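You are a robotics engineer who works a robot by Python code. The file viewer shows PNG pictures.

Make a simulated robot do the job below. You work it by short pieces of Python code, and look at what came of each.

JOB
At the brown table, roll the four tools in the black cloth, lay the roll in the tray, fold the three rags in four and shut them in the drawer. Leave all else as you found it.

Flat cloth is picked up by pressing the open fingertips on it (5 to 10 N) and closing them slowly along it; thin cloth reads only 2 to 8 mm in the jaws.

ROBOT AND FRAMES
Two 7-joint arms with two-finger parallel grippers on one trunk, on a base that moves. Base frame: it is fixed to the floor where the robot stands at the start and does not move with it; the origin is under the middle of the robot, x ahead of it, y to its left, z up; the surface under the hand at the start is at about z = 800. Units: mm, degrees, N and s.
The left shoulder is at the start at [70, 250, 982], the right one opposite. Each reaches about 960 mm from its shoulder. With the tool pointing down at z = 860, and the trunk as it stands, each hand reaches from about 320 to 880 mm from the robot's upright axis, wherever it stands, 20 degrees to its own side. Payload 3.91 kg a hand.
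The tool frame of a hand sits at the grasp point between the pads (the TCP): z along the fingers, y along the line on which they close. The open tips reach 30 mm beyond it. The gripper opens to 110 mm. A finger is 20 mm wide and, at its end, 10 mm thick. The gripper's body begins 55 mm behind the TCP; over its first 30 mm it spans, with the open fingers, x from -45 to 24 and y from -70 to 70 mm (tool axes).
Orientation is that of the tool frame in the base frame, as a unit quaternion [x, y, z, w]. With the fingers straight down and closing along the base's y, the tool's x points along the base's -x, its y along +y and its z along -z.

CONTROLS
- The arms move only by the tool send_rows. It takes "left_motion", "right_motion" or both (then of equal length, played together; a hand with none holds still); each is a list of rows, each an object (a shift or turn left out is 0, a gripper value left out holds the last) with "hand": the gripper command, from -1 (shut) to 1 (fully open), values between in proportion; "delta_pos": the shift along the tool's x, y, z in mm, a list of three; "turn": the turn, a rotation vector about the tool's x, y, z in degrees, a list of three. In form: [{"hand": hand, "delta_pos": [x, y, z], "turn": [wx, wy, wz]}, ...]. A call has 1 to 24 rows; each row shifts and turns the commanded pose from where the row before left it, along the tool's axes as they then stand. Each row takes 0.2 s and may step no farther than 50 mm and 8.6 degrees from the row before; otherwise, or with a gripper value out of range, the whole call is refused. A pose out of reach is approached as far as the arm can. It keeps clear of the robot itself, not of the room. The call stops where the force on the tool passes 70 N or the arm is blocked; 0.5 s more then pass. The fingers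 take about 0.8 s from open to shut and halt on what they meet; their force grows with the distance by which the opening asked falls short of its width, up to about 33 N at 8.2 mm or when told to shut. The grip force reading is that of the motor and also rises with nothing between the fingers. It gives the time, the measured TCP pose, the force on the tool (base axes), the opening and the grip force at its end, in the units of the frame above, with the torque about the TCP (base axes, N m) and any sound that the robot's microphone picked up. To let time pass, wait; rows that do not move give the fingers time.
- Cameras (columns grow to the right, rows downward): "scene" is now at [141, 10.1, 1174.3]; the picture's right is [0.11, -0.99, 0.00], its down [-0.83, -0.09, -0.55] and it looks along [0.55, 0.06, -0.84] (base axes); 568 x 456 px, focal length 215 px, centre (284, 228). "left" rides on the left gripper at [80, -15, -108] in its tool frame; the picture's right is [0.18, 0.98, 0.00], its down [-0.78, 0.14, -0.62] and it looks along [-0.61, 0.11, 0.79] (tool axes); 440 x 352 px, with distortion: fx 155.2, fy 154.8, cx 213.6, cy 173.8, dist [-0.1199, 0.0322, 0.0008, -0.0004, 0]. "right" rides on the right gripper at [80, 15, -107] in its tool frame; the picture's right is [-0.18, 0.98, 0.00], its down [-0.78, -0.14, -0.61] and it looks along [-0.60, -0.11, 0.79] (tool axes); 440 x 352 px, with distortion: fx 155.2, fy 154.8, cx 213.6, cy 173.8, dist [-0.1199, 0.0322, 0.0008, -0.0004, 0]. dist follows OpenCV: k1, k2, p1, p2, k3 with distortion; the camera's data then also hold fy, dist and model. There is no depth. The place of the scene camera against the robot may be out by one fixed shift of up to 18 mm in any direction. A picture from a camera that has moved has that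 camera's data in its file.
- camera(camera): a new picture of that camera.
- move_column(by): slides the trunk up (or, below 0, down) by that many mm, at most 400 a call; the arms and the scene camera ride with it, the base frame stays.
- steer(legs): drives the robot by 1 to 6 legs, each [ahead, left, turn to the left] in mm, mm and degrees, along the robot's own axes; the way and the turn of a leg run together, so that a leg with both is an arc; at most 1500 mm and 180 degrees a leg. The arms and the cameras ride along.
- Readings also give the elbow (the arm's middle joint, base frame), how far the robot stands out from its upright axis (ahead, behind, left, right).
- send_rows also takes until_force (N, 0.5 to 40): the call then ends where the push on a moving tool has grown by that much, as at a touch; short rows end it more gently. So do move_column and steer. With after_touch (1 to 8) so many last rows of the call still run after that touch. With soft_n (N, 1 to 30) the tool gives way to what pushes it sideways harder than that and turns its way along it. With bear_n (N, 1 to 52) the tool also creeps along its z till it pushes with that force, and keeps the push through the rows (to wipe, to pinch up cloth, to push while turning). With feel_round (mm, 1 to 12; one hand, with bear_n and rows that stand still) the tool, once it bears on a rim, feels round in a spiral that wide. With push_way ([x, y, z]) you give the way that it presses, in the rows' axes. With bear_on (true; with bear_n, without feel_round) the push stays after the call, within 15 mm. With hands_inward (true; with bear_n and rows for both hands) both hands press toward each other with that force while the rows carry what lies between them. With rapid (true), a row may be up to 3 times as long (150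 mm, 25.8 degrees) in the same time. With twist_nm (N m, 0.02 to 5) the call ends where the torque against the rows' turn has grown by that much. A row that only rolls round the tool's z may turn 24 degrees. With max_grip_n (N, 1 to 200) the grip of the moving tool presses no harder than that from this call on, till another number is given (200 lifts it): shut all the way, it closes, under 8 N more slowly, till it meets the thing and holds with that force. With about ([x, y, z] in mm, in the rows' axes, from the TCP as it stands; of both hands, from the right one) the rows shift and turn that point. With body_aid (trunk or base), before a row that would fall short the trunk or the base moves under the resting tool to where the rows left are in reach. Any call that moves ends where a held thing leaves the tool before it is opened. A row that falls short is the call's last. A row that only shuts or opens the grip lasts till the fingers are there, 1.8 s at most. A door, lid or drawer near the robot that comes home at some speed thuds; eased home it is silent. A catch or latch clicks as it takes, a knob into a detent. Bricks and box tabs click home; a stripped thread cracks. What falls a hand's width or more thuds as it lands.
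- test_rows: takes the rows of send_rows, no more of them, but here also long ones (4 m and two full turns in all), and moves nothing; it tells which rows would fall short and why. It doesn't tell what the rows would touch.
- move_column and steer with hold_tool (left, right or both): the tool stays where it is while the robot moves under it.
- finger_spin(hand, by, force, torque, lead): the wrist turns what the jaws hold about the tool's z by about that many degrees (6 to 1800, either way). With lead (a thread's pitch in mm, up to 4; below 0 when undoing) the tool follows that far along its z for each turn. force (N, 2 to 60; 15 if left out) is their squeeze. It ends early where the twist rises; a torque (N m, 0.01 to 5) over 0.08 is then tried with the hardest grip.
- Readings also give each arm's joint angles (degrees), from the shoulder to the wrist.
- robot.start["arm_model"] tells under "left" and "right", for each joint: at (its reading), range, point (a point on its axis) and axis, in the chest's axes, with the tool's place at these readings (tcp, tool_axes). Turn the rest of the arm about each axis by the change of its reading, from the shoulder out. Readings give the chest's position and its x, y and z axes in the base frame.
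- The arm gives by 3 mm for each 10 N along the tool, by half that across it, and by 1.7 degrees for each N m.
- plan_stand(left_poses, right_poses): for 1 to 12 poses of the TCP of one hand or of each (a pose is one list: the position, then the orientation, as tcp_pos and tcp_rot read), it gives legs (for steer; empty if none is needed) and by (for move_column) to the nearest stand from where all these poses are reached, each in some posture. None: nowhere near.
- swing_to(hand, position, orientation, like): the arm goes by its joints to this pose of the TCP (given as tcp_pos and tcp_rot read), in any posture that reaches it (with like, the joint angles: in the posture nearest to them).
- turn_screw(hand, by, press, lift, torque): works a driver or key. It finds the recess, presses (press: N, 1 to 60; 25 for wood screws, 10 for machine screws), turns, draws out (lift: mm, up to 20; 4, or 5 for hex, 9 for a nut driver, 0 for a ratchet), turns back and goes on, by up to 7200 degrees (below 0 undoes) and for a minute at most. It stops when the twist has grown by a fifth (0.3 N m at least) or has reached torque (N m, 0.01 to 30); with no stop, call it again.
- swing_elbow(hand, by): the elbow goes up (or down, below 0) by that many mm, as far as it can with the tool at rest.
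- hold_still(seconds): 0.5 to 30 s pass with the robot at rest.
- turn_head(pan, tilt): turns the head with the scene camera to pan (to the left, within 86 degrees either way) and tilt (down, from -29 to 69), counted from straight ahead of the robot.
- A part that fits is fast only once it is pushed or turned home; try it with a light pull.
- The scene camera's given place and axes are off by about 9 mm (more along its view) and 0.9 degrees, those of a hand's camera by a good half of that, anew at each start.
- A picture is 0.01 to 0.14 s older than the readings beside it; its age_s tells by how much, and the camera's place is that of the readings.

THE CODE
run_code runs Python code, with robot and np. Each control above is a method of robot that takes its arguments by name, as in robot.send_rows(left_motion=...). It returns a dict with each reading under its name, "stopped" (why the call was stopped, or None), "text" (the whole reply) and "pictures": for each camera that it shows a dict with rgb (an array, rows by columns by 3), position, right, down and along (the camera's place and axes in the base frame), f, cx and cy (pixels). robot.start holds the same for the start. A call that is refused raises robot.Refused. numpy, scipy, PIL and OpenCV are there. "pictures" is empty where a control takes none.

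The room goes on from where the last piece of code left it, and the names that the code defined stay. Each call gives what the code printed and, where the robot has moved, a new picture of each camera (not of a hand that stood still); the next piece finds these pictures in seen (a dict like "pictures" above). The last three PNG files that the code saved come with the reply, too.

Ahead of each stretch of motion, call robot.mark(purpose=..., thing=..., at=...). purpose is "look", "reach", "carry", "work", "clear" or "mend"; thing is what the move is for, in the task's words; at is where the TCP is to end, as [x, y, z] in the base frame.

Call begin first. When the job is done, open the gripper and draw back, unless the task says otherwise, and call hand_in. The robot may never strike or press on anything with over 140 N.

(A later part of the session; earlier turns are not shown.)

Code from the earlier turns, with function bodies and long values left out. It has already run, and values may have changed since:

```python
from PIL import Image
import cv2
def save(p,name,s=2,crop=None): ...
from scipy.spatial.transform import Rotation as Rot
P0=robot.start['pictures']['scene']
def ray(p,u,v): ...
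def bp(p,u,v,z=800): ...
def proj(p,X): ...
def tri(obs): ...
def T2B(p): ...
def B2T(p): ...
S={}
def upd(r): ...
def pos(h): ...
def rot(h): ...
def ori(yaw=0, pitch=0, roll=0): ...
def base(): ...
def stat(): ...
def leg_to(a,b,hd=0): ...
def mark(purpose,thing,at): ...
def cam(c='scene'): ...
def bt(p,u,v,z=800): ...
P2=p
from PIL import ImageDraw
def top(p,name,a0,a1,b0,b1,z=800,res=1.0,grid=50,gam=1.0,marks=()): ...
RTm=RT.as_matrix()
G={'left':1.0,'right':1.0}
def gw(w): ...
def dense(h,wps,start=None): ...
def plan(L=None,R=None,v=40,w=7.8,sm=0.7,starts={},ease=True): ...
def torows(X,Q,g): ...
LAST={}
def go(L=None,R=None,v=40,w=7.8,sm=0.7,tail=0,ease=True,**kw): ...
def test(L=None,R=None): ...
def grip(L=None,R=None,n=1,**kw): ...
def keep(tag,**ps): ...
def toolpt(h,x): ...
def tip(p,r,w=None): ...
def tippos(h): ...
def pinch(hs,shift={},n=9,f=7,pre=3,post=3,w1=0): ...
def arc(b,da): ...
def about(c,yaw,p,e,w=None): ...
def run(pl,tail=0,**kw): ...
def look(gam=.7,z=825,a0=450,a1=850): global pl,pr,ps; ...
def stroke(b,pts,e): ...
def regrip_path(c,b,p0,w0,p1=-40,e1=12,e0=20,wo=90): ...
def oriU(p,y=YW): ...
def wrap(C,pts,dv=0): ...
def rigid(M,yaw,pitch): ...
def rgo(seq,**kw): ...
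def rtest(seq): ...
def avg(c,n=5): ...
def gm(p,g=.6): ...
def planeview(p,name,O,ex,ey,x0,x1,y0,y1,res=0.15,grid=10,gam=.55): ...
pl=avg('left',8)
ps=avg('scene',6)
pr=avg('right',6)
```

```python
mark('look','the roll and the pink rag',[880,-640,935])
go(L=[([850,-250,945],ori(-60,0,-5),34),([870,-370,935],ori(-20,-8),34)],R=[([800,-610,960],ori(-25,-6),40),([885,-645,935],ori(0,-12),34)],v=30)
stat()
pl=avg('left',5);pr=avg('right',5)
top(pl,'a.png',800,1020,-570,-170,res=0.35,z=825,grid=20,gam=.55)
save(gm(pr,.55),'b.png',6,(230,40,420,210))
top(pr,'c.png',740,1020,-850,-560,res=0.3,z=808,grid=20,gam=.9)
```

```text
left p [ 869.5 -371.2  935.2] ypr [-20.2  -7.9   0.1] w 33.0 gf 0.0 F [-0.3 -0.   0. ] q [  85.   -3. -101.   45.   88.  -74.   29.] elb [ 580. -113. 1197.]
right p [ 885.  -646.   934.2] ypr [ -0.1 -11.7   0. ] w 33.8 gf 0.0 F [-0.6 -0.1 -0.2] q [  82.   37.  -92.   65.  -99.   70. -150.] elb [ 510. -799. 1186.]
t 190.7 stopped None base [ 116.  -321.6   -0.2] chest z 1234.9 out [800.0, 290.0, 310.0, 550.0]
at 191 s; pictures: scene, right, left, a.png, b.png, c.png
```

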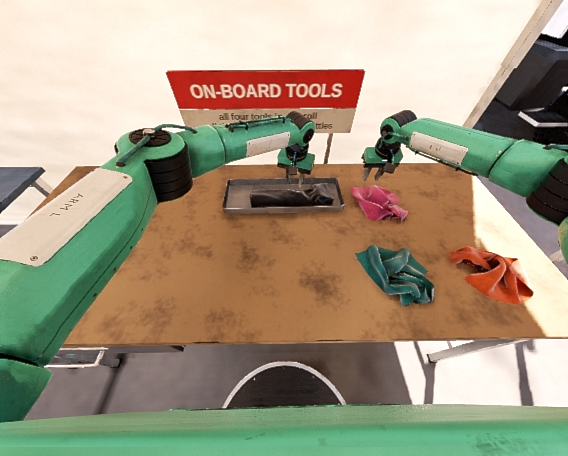

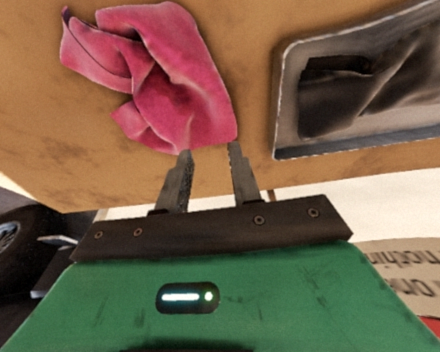

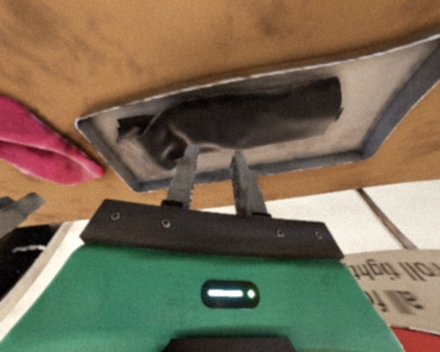

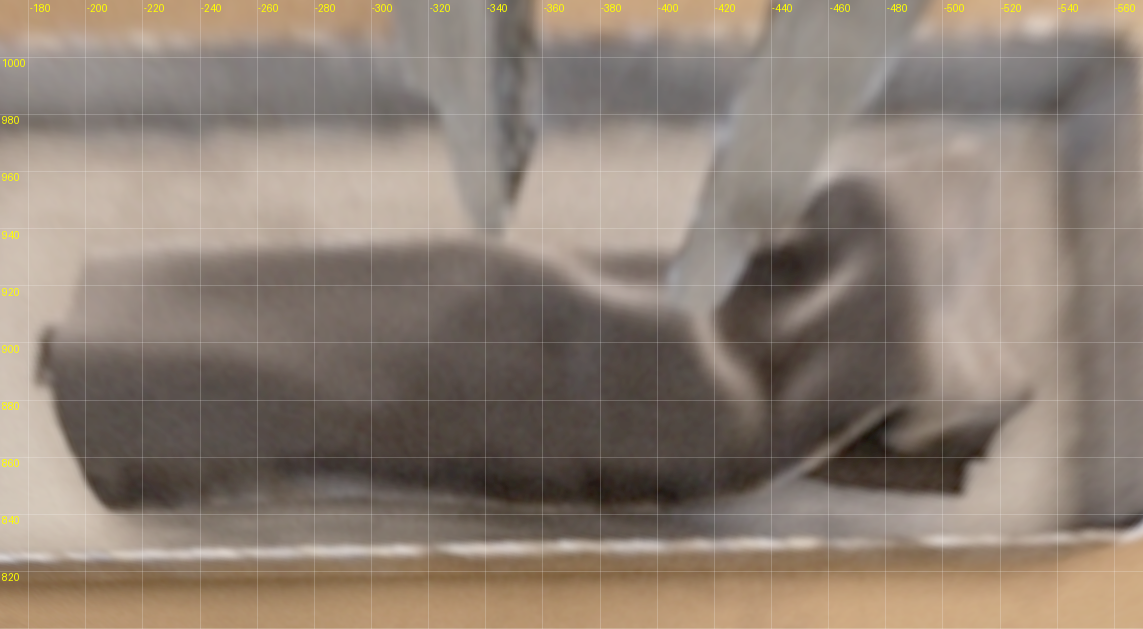

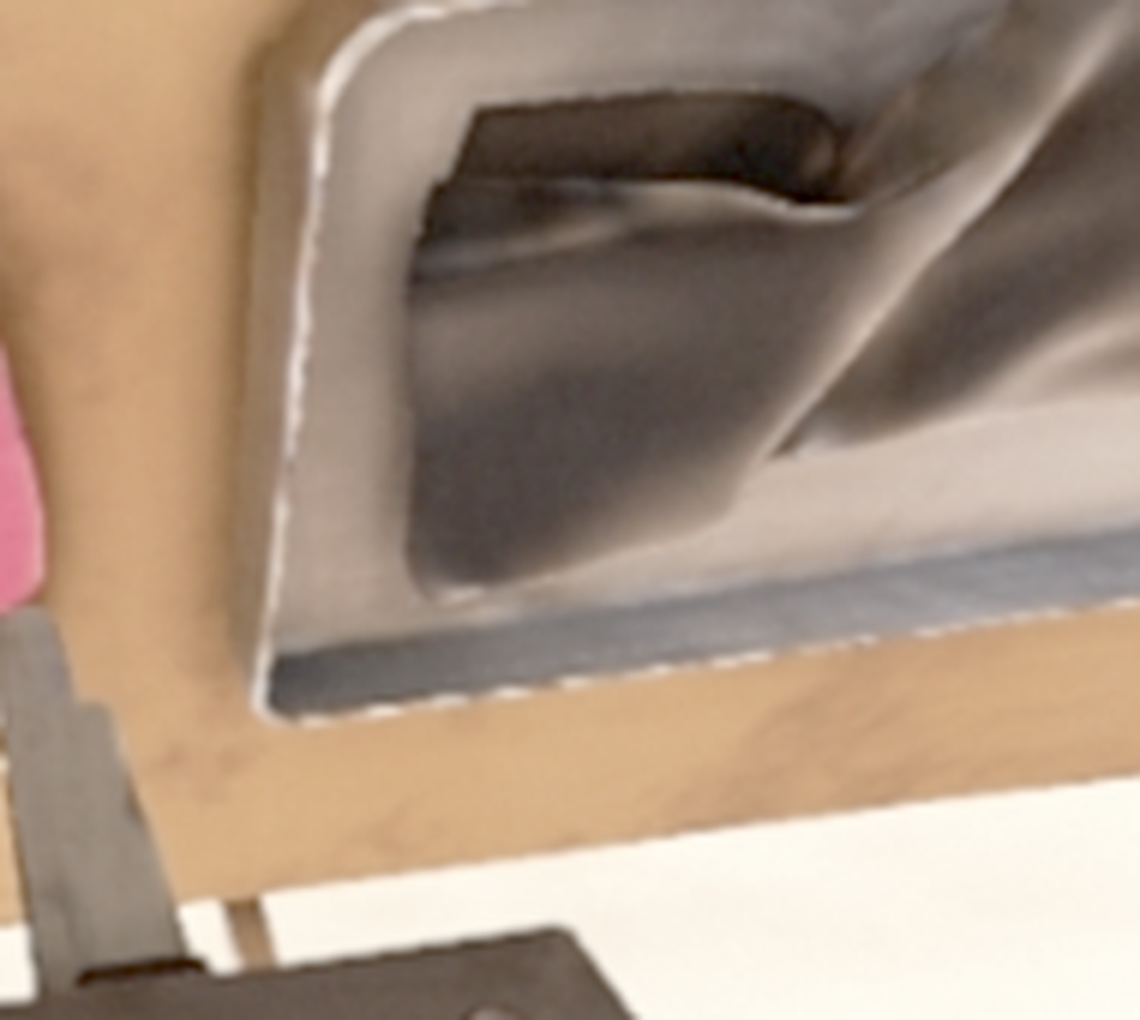

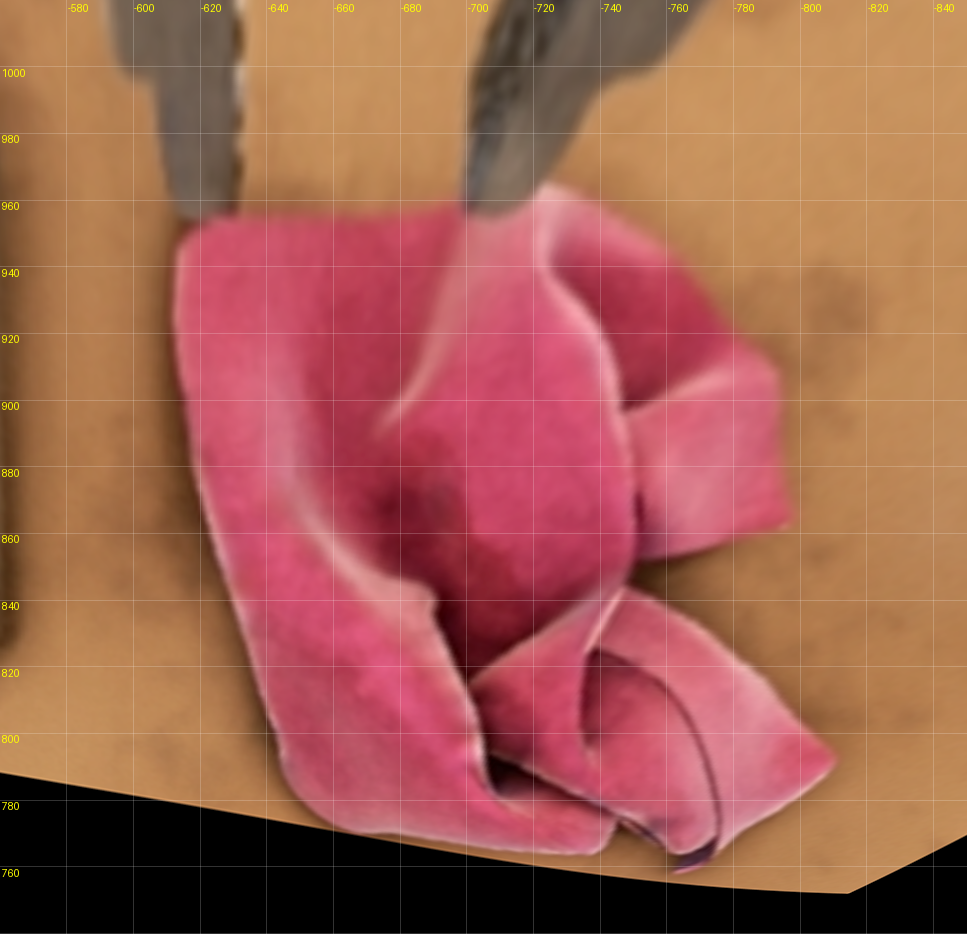

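```python
rp=ori(0,-24)
test(R=[tip([950,-520,895],rp),tip([981,-484,870],rp),tip([981,-484,811],rp),tip([945,-484,811],rp)])
mark('mend','the roll (right end)',[968,-484,838])
go(L=[([760,-330,950],ori(-15,0),34),([660,-300,950],ori(-10,0),34)],R=[tip([955,-540,900],ori(0,-20),34),tip([981,-484,858],rp,34)],v=26)
go(R=[tip([981,-484,811],rp)],v=5,ease=False,until_force=4)
stat()
save(gm(cam('right'),.55),'a.png',4,(80,30,380,230))
```

```text
every row is in reach
left p [ 660.1 -299.6  950.1] ypr [-9.9  0.1 -0.1] w 33.0 gf 0.0 F [-0.5 -0.2 -0.1] q [  90.   21. -103.   99.   87.  -77.   69.] elb [ 564.   50. 1228.]
right p [ 968.5 -484.1  837.8] ypr [ -0.  -24.1   0.1] w 33.8 gf 0.1 F [-0.8 -0.1 -0.1] q [  74.   11.  -94.   37. -108.   52. -146.] elb [ 563. -630. 1124.]
t 196.5 stopped None base [ 116.  -321.6   -0.2] chest z 1234.5 out [880.0, 290.0, 440.0, 380.0]
at 196 s; pictures: scene, right, left, a.png
```

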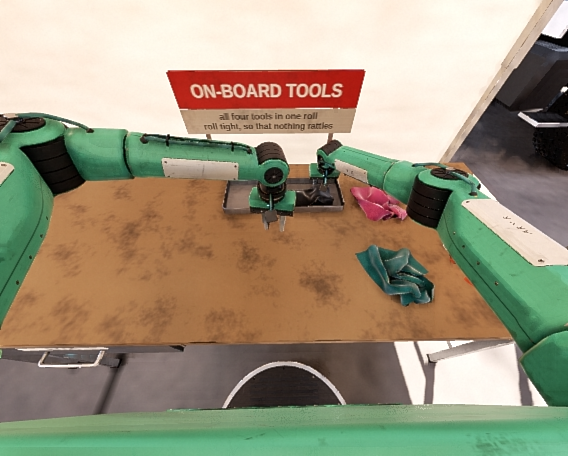

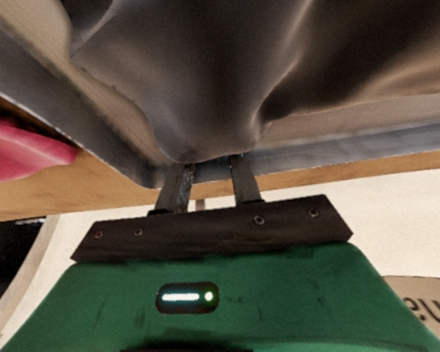

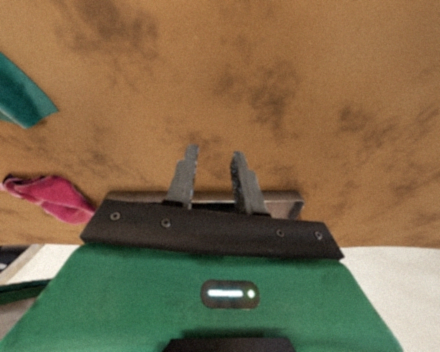

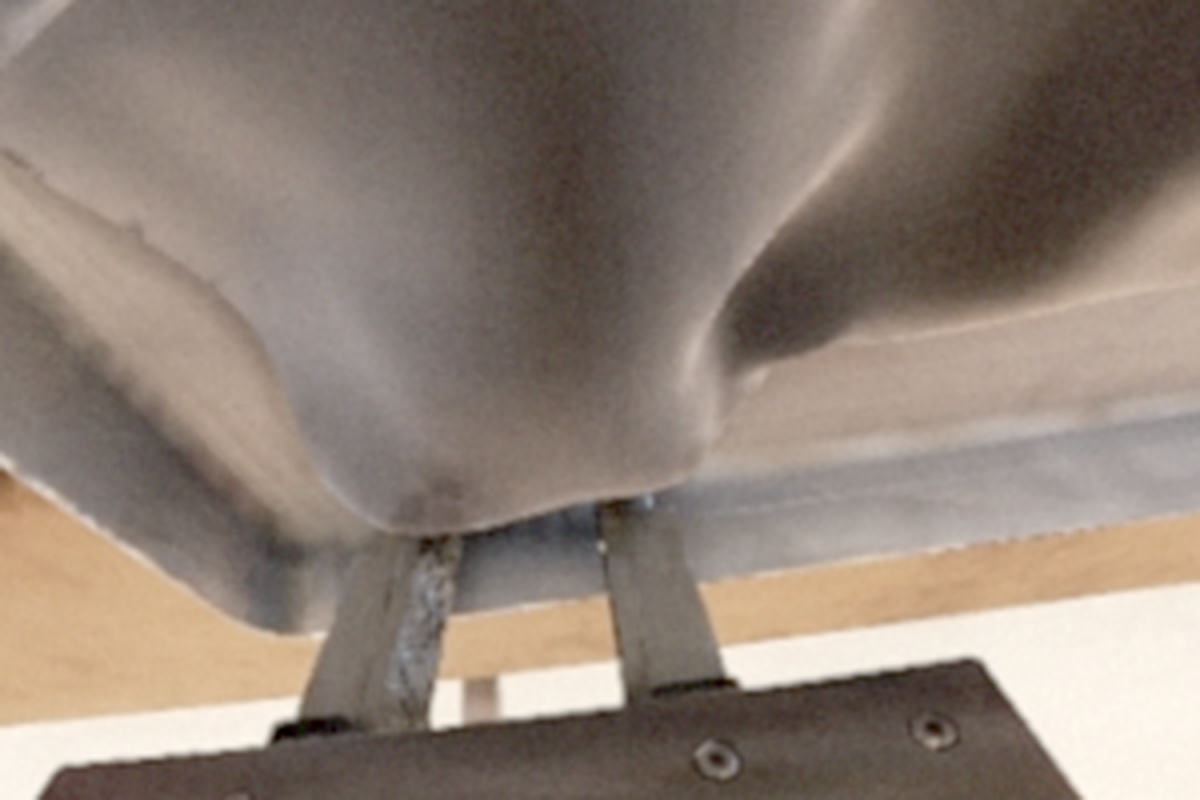

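```python
mark('mend','the roll (right end)',[926,-484,840])
go(R=[tip([930,-484,810],ori(0,-10))],v=5,ease=False,until_force=8)
stat()
mark('reach','the pink rag',[850,-700,935])
go(R=[(pos('right')+[16,0,22],ori(0,-14)),tip([935,-500,890],ori(0,-14)),([885,-620,935],ori(0,-12),34)],v=[12,22,28])
stat()
pr=avg('right',4);ps=avg('scene',4)
top(pr,'a.png',800,1020,-600,-300,res=0.3,z=825,grid=20,gam=.55);top(ps,'c.png',760,1050,-600,-60,res=0.45,z=825,grid=20,gam=.6)
```

```text
left p [ 660.1 -299.7  950.1] ypr [-9.9  0.1 -0.1] w 33.0 gf 0.1 F [-0.3 -0.2  0. ] q [  90.   21. -103.   99.   87.  -77.   69.] elb [ 564.   50. 1228.]
right p [ 924.8 -483.6  839.7] ypr [ -0.2 -10.    0.1] w 33.8 gf 0.0 F [ 0.6  0.1 -0.1] q [  75.   12.  -92.   39. -101.   66. -150.] elb [ 564. -637. 1129.]
t 198.8 stopped None base [ 116.  -321.6   -0.2] chest z 1234.5 out [850.0, 290.0, 440.0, 380.0]
left p [ 660.2 -300.2  950.1] ypr [-9.9  0.1 -0.1] w 33.0 gf 0.0 F [-0.4  0.   0.1] q [  90.   21. -103.   99.   87.  -77.   69.] elb [ 564.   50. 1228.]
right p [ 884.5 -619.1  935.9] ypr [ -0.2 -11.8  -0.3] w 33.8 gf 0.0 F [-0.3 -0.  -0.3] q [  82.   35.  -92.   66. -100.   71. -147.] elb [ 517. -788. 1185.]
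t 202.3 stopped None base [ 116.  -321.6   -0.2] chest z 1234.5 out [800.0, 290.0, 440.0, 540.0]
at 202 s; pictures: scene, right, a.png, c.png
```

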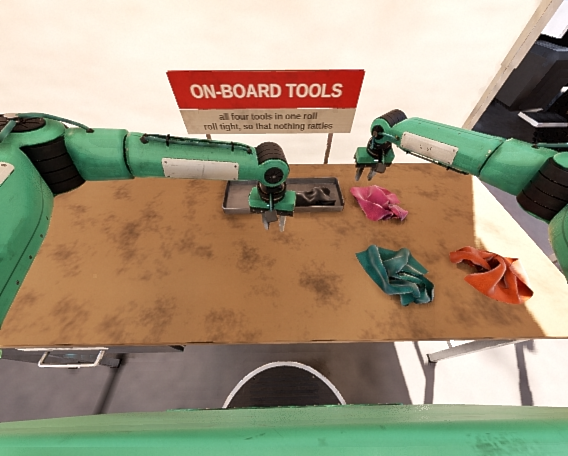

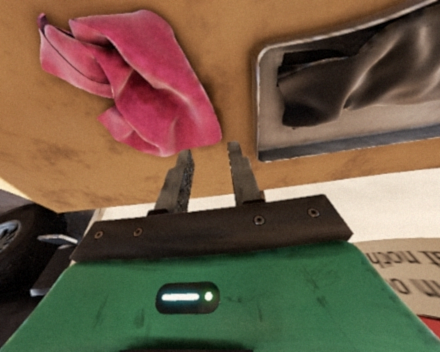

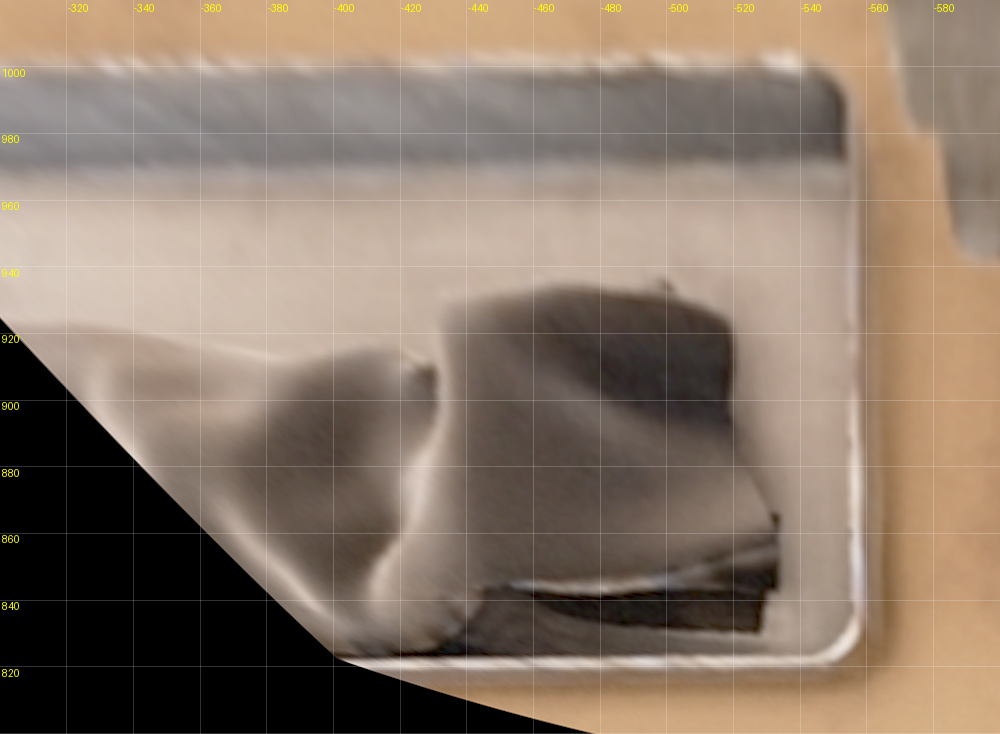

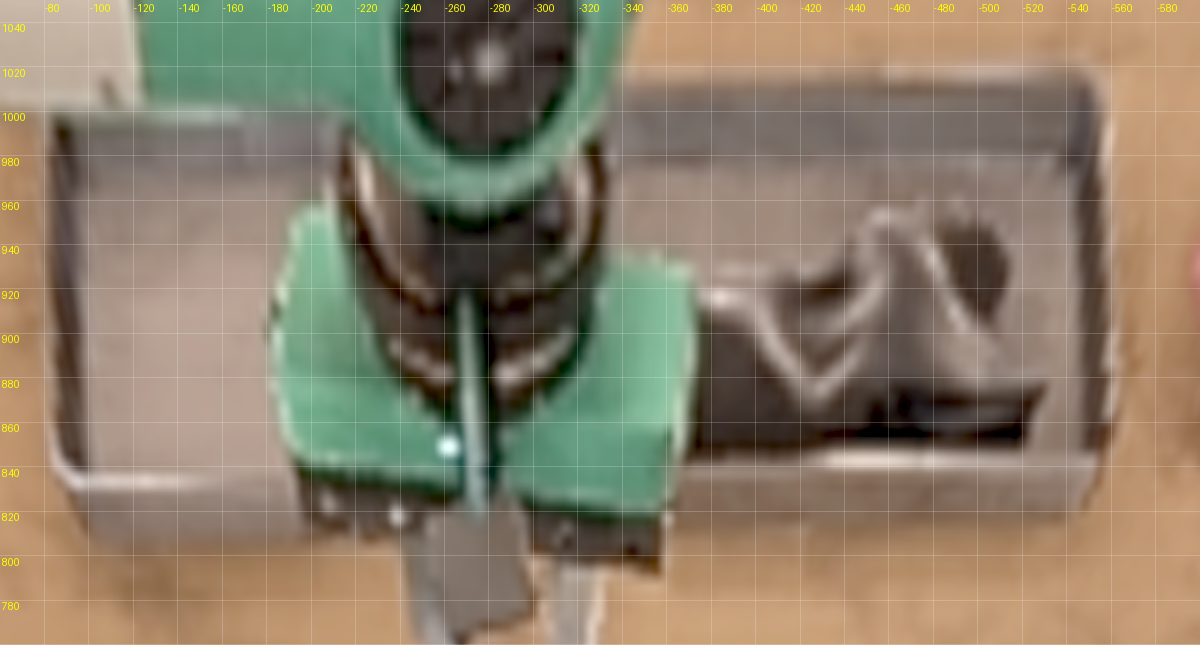

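```python
rp=ori(0,-24)
Lw=[tip([850,-290,900],ori(-3,-14),90),tip([952,-285,875],rp,104),tip([955,-285,811],rp,104)]
Rw=[([870,-700,935],ori(-25,-8),32),([862,-760,915],ori(-48,-3),32),([860,-775,895],ori(-52,0),32)]
test(L=Lw+[tip([905,-285,810],ori(0,-8))],R=Rw+[([876,-779,832],None)])
mark('work','the roll (snug it up)',[900,-285,840])
go(L=Lw,R=Rw,v=[32,28,12])
go(L=[tip([904,-285,810],ori(0,-8))],v=5,ease=False,until_force=4.5)
stat()
pr=avg('right',4);top(pr,'a.png',740,1000,-860,-600,res=0.27,z=804,grid=20,gam=.9)
```

```text
every row is in reach
stopped in row 8 (left hand): the force on the tool changed by as much as was asked; the commanded pose now lies on the row's line, as far along as the tool got
left p [ 914.7 -284.5  839.3] ypr [  0.2 -12.3  -0.2] w 103.9 gf 0.2 F [-0.1 -0.3  0.1] q [  77.    0. -101.   35.   83.  -63.   39.] elb [ 571.  -91. 1139.]
right p [ 860.6 -775.8  894.8] ypr [-51.8   0.1  -0.1] w 30.9 gf 0.0 F [-0.1  0.3  0. ] q [  78.   40.  -89.   49.  -93.   78. -118.] elb [ 495. -814. 1166.]
t 208.4 stopped stopped in row 8 (left hand): the force on the tool changed by as much as was asked; the commanded pose now lies on the row's line, as far along as the tool got base [ 116.  -321.6   -0.2] chest z 1234.8 out [830.0, 290.0, 310.0, 560.0]
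at 208 s; pictures: scene, right, left, a.png
```

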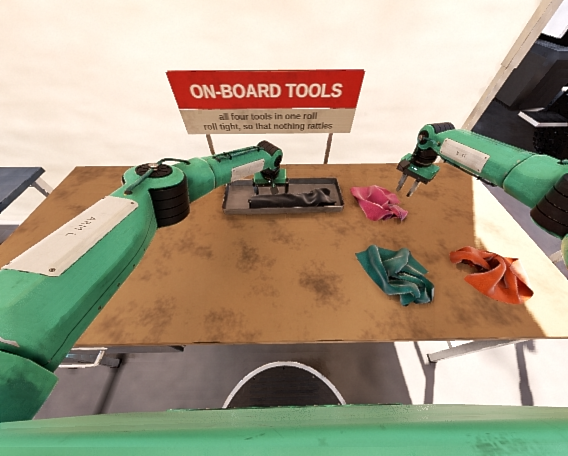

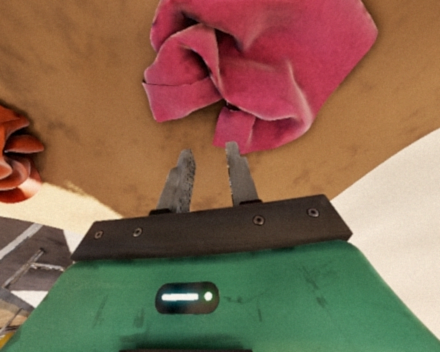

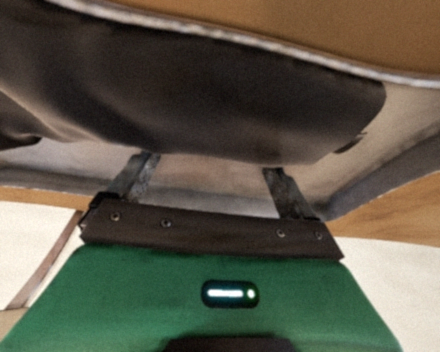

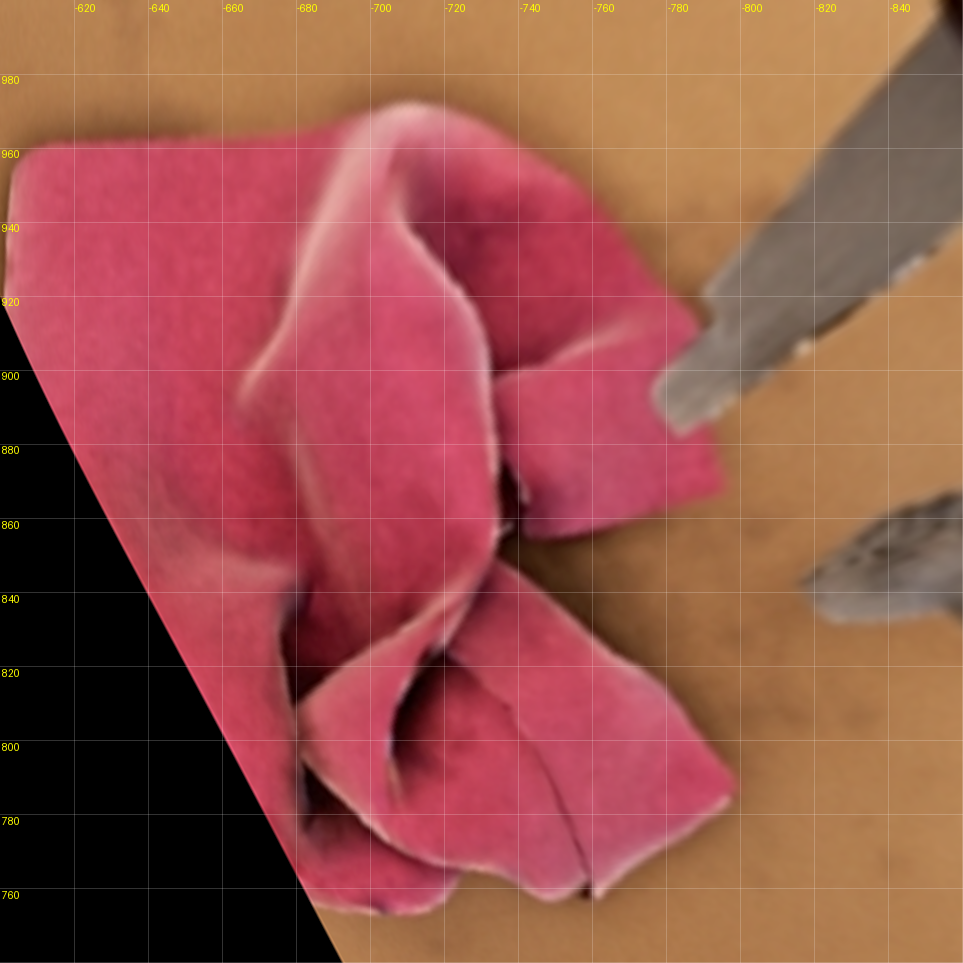

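```python
from scipy.optimize import least_squares
ix=lambda x,s:(x+.5)/s-.5
ps0=avg('scene',3)
def uv_from_top(p,a,b,z): return proj(p,T2B([a,b,z]))
obs=[(P2,(ix(686,3),ix(902,3)),(417.5,-84,801)),(P2,(ix(1067,3),ix(919,3)),(411,-448.5,801)),
(P2,(ix(643,3),ix(646,3)),(740,17,809)),(P2,(ix(511,3),ix(640,3)),(743,194,809)),(P2,(ix(610,3),ix(701,3)),(651,41,815)),
(P2,(ix(1256,3),ix(668,3)),(719,-724,824)),(P2,(ix(412,3),ix(758,3)),(562,231,816)),
(ps0,uv_from_top(ps0,641,-565,805),(636,-560,803)),(ps0,uv_from_top(ps0,575,-785,805),(562,-774,803)),(ps0,uv_from_top(ps0,882,-796,805),(872,-793,803))]
def corr(p,x):
    M=np.stack([p['right'],p['down'],p['along']],1);q=dict(p)
    q['position']=np.array(p['position'])+M@x[:3]
    M2=M@Rot.from_rotvec(np.radians(x[3:])).as_matrix()
    q['right'],q['down'],q['along']=M2.T;return q
def res(x): return np.r_[np.concatenate([proj(corr(p,x),T2B(X))-np.array(uv) for p,uv,X in obs])/0.7,x[:3]/10,x[3:]/1.0]
XS=least_squares(res,np.zeros(6)).x;print(XS,res(XS)[:-6]*0.7)
def fix(p,c):
    if c=='scene': return corr(p,XS)
    q=dict(p);d={'right':[-1,5.5,0],'left':[3,0,0]}[c]
    q['position']=np.array(p['position'])+Rot.from_quat(S[c+'_tcp_rot']).apply(d);return q
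def avg(c,n=4):
    q=[cam(c) for _ in range(n)];p=dict(q[0]);p['rgb']=np.mean([x['rgb'] for x in q],0).astype(np.uint8);return fix(p,c)
ps=avg('scene');top(ps,'a.png',250,500,-100,550,res=0.5,z=745,grid=20,gam=.7)
for n,(u,v) in dict(hl=(39,364),hr=(96,364)).items(): print(n,bt(ps,u,v,745))
print(B2T(tri([(fix(P0,'scene'),ix(445,2),ix(437,2)),(fix(P2,'scene'),ix(254,3),ix(990,3)),(ps,39,364)])))
print(B2T(tri([(fix(P0,'scene'),ix(548,2),ix(484,2)),(fix(P2,'scene'),ix(406,3),ix(996,3)),(ps,96,364)])))
save(gm(robot.start['pictures']['left'],.7),'b.png',4,(0,30,300,230))
```

```text
[-7.8 13.2 18.5  0.7  1.1  0.9] [-1.1  1.   0.7  1.2  2.3 -0.4 -0.2 -0.1  0.4 -1.1  0.5 -1.6  0.6  0.2
 -1.2 -0.2 -0.5  1.  -1.6 -0.5]
hl [354.1 320.1 745. ]
hr [350.1 171.  745. ]
[358.5 371.  689. ]
[355.9 211.8 688.9]
at 208 s; pictures: a.png, b.png
```

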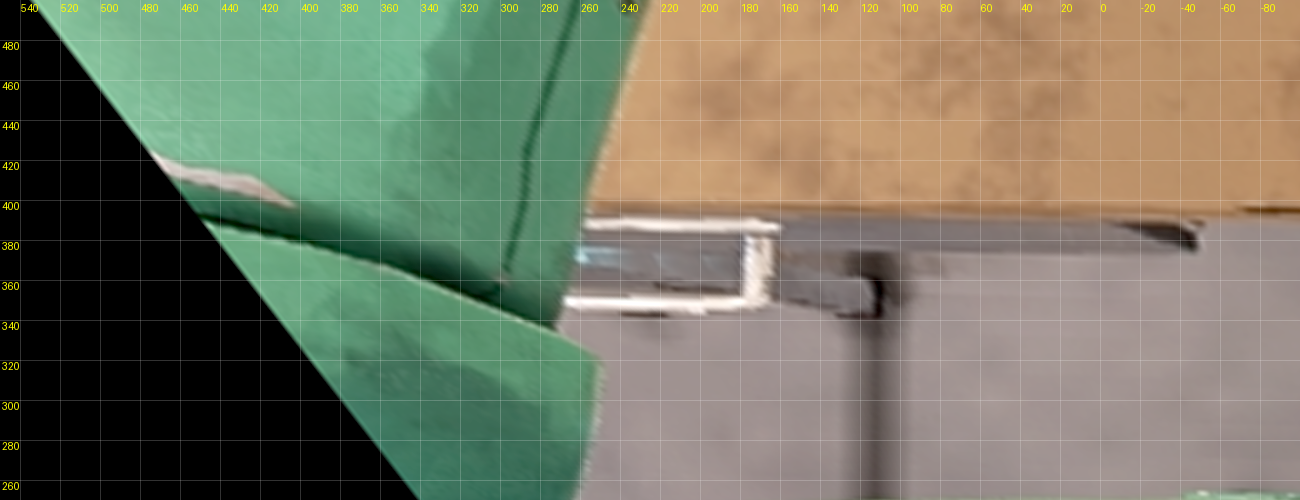

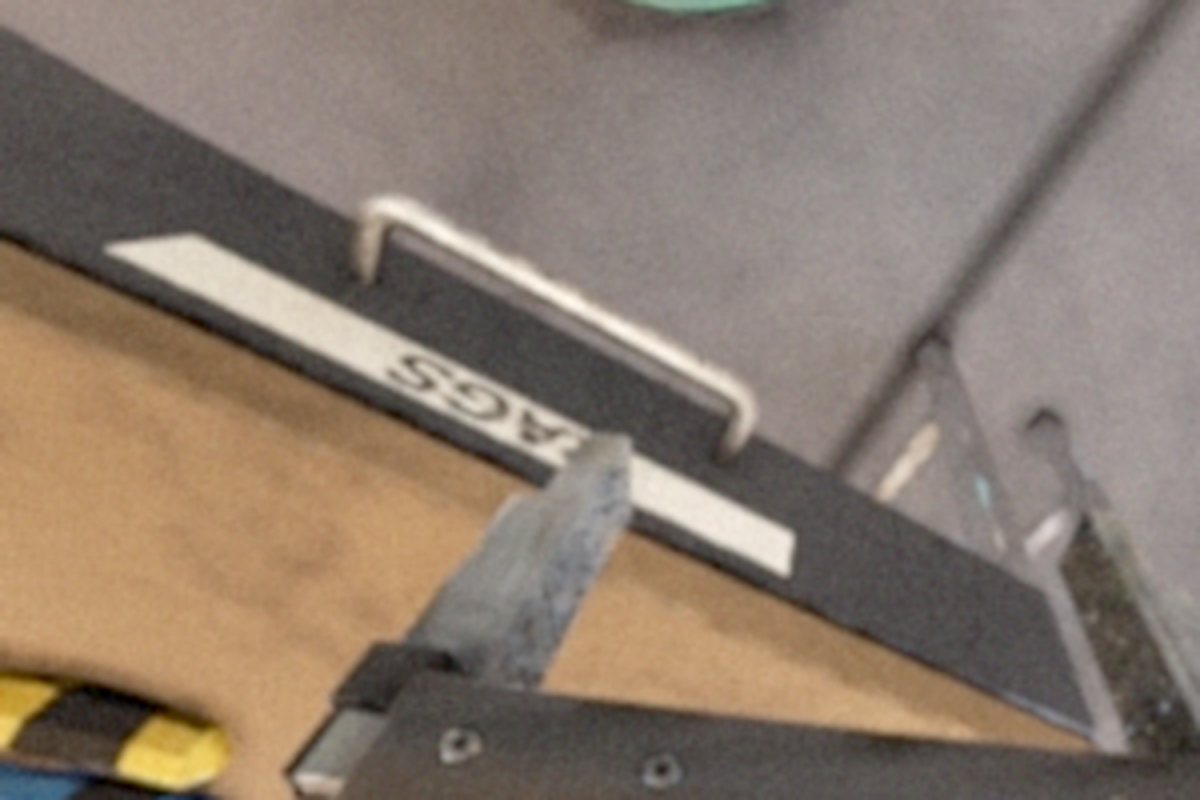

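```python
G['left']=gw(104)
mark('reach','the pink rag (corner)',[885,-771,835])
Rw=[([875,-772,885],ori(-85),30),([885,-771,868],ori(-120),30),([885,-771,858],None,30)]
test(R=Rw+[([885,-771,831],None)])
go(L=[(pos('left')+[20,0,30],ori(0,-18),104),tip([935,-280,895],ori(0,-18),80),([720,-120,960],ori(-20,-5),32)],R=Rw,v=[14,22,38])
stat()
pr=avg('right');top(pr,'a.png',800,960,-850,-690,res=0.2,z=803,grid=20,gam=.9,marks=[tippos('right')])
ps=avg('scene');top(ps,'c.png',760,1050,-600,-60,res=0.45,z=825,grid=20,gam=.6)
```

```text
every row is in reach
left p [ 720.1 -119.1  963.1] ypr [-20.3  -4.4   0.2] w 31.8 gf 0.0 F [-0.3 -0.1  0.2] q [  91.   42. -102.  100.   84.  -76.   39.] elb [ 494.  179. 1232.]
right p [ 885.2 -770.1  858.7] ypr [-119.8   -0.2   -0. ] w 30.9 gf 0.1 F [-0.7  0.1 -0.2] q [ 75.  32. -88.  35. -93.  76. -57.] elb [ 521. -768. 1142.]
t 212.6 stopped None base [ 116.  -321.6   -0.2] chest z 1232.5 out [850.0, 290.0, 580.0, 510.0]
at 213 s; pictures: scene, right, left, a.png, c.png
```

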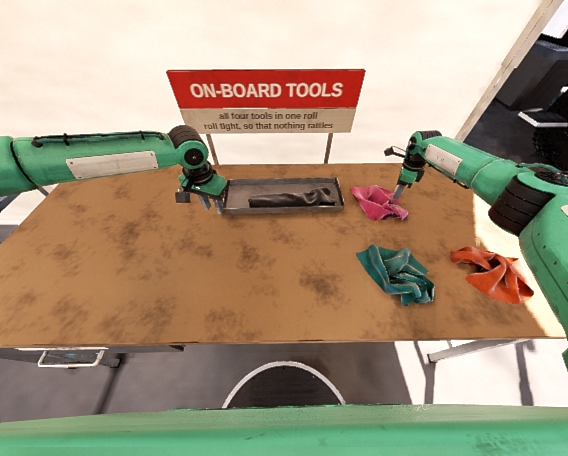

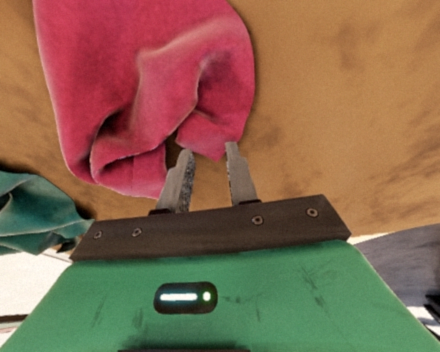

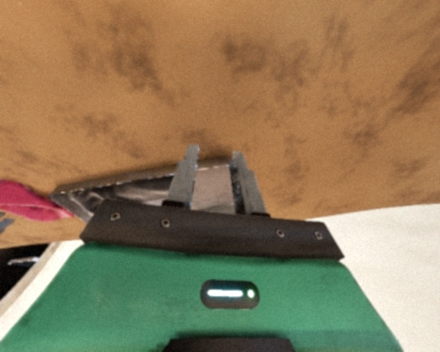

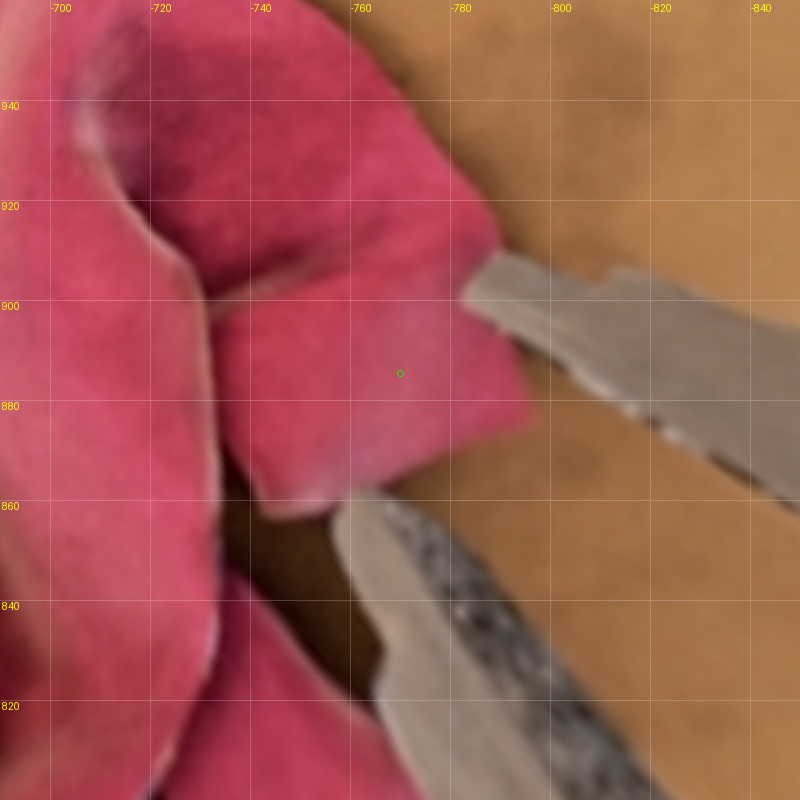

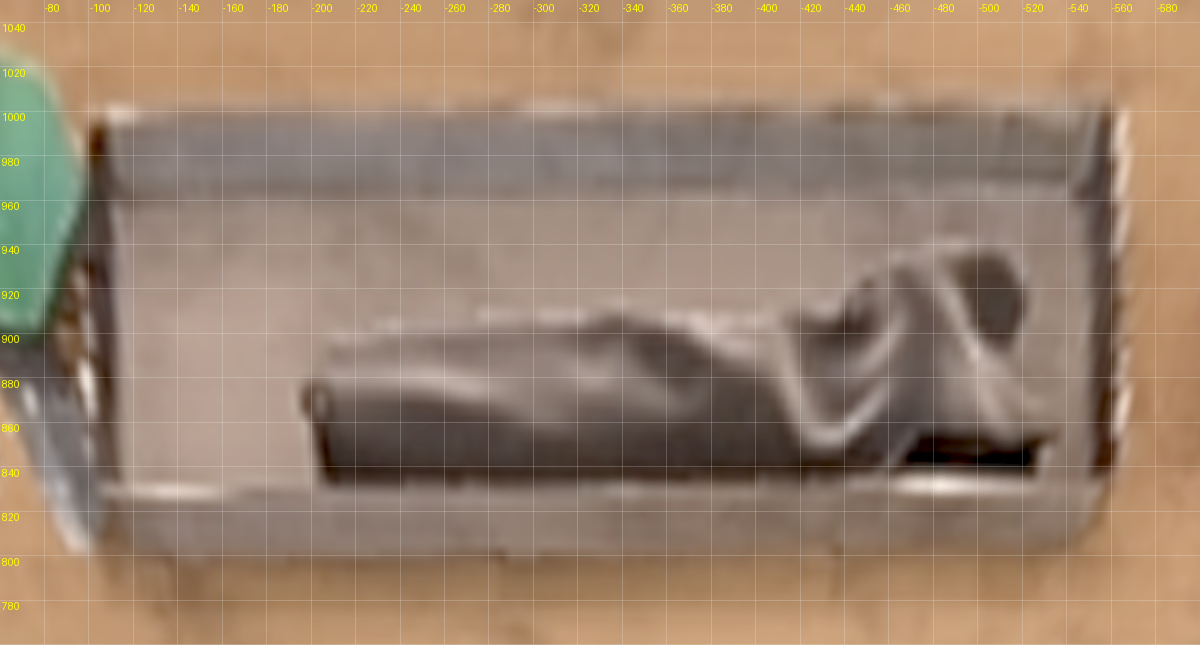

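```python
go(R=[([887,-769,835],None)],v=12)
mark('work','the pink rag (pinch a corner)',[887,-769,832])
pinch(['right'],n=7,pre=3,post=2)
stat()
```

```text
[]
left p [ 720.2 -118.8  963.1] ypr [-20.3  -4.4   0.2] w 31.8 gf 0.1 F [-0.2 -0.3  0. ] q [  91.   42. -102.  100.   84.  -76.   39.] elb [ 494.  178. 1232.]
right p [ 886.9 -769.3  830.9] ypr [-120.    -0.2    0.2] w 2.6 gf 10.6 F [-0.6  0.6  8.3] q [ 73.  29. -87.  28. -92.  74. -60.] elb [ 527. -748. 1127.]
t 221.1 stopped None base [ 116.  -321.6   -0.2] chest z 1232.8 out [850.0, 290.0, 580.0, 500.0]
at 221 s; pictures: scene, right
```

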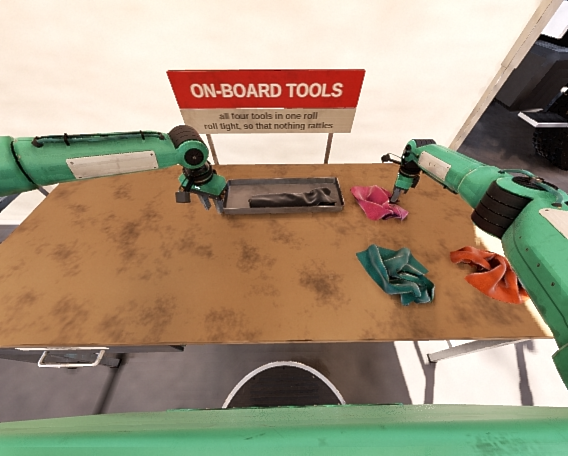

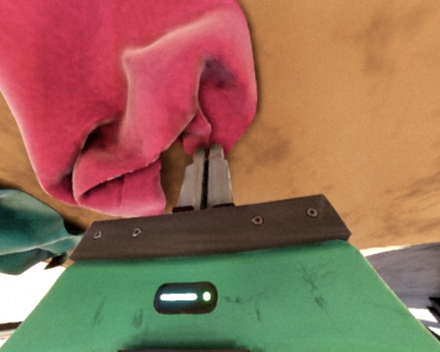

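```python
Rw=[([870,-755,900],None),([810,-700,1080],ori(-120,-12)),([740,-560,1230],ori(-120,-28)),([690,-330,1250],ori(-120,-30))]
Lw=[([680,-60,965],ori(-20,0)),([560,60,980],ori(-30,0))]
test(R=Rw,L=Lw+[Lw[-1]]*2)
```

```text
every row is in reach
at 221 s; pictures: scene
```

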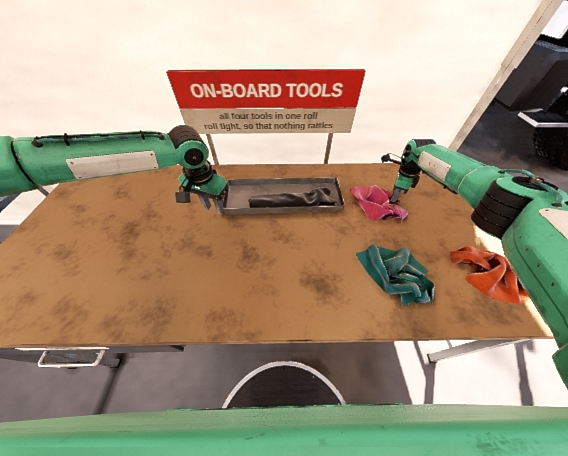

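```python
mark('carry','the pink rag',[690,-330,1250])
go(R=Rw,L=Lw,v=[20,36,36,36],tail=3)
stat()
ps=avg('scene');pl=avg('left');save(ps,'a.png',4,(170,60,420,340))
```

```text
left p [560.9  59.6 978.5] ypr [-30.1   0.1  -0.3] w 31.8 gf 0.1 F [-0.1 -0.1  0.2] q [  92.   77. -103.  123.   84.  -80.   17.] elb [ 293.  312. 1234.]
right p [ 690.2 -329.1 1244.3] ypr [-120.   -29.7   -0.3] w 2.6 gf 9.8 F [-0.6  0.5 -0.1] q [ 105.   20.  -81.  104. -102.   98.   22.] elb [ 551. -691. 1339.]
t 228.7 stopped None base [ 116.  -321.6   -0.2] chest z 1234.6 out [610.0, 290.0, 710.0, 430.0]
at 231 s; pictures: scene, right, left, a.png
```

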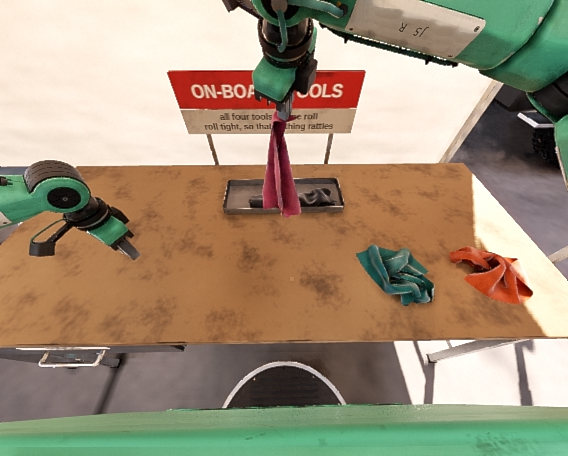

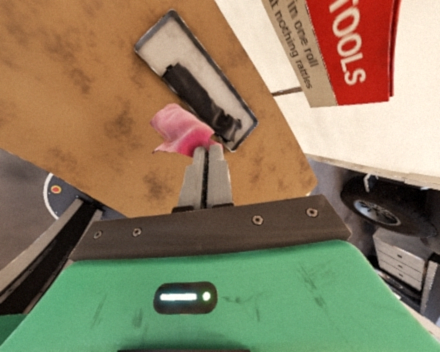

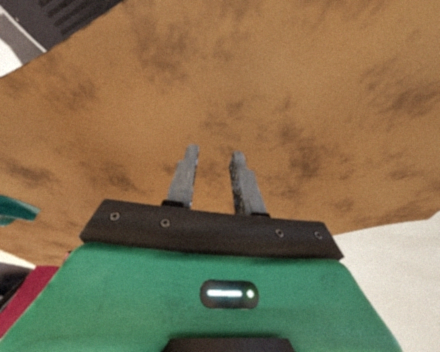

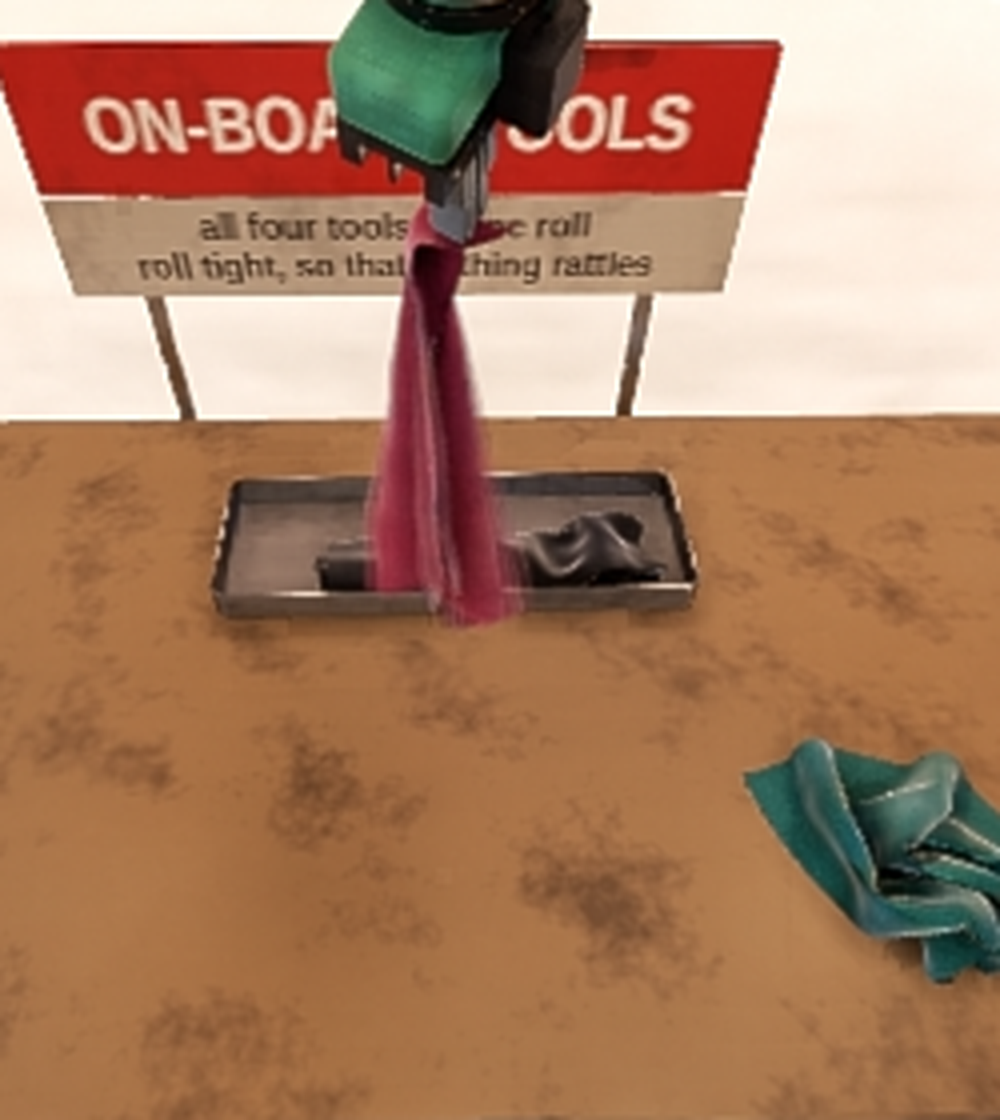

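```python
def pinch(hs,shift={},n=7,f=7,pre=3,post=2):
    a={}
    for h in hs:
        d=rot(h).inv().apply(shift.get(h,[0,0,0]))/n
        g=np.linspace(G[h],-1,n+1)[1:];g[-1]=-1.0
        a[h+'_motion']=[{'hand':G[h]}]*pre+[{'hand':float(x),'delta_pos':[float(y) for y in d]} for x in g]+[{'hand':-1.0}]*post
        G[h]=-1.0
    r=upd(robot.send_rows(**a,bear_n=f));LAST['r']=r
    if r['stopped']: print(r['stopped'])
    return r
ps=avg('scene',1);pr=avg('right',1)
planeview(ps,'a.png',[705,0,0],[0,-1,0],[0,0,1],200,450,780,1260,res=0.5,grid=50,gam=.8)
save(pr,'b.png',8,(130,80,260,190))
print(tippos('right'))
```

```text
[ 705.  -329.3 1218.2]
at 234 s; pictures: a.png, b.png
```

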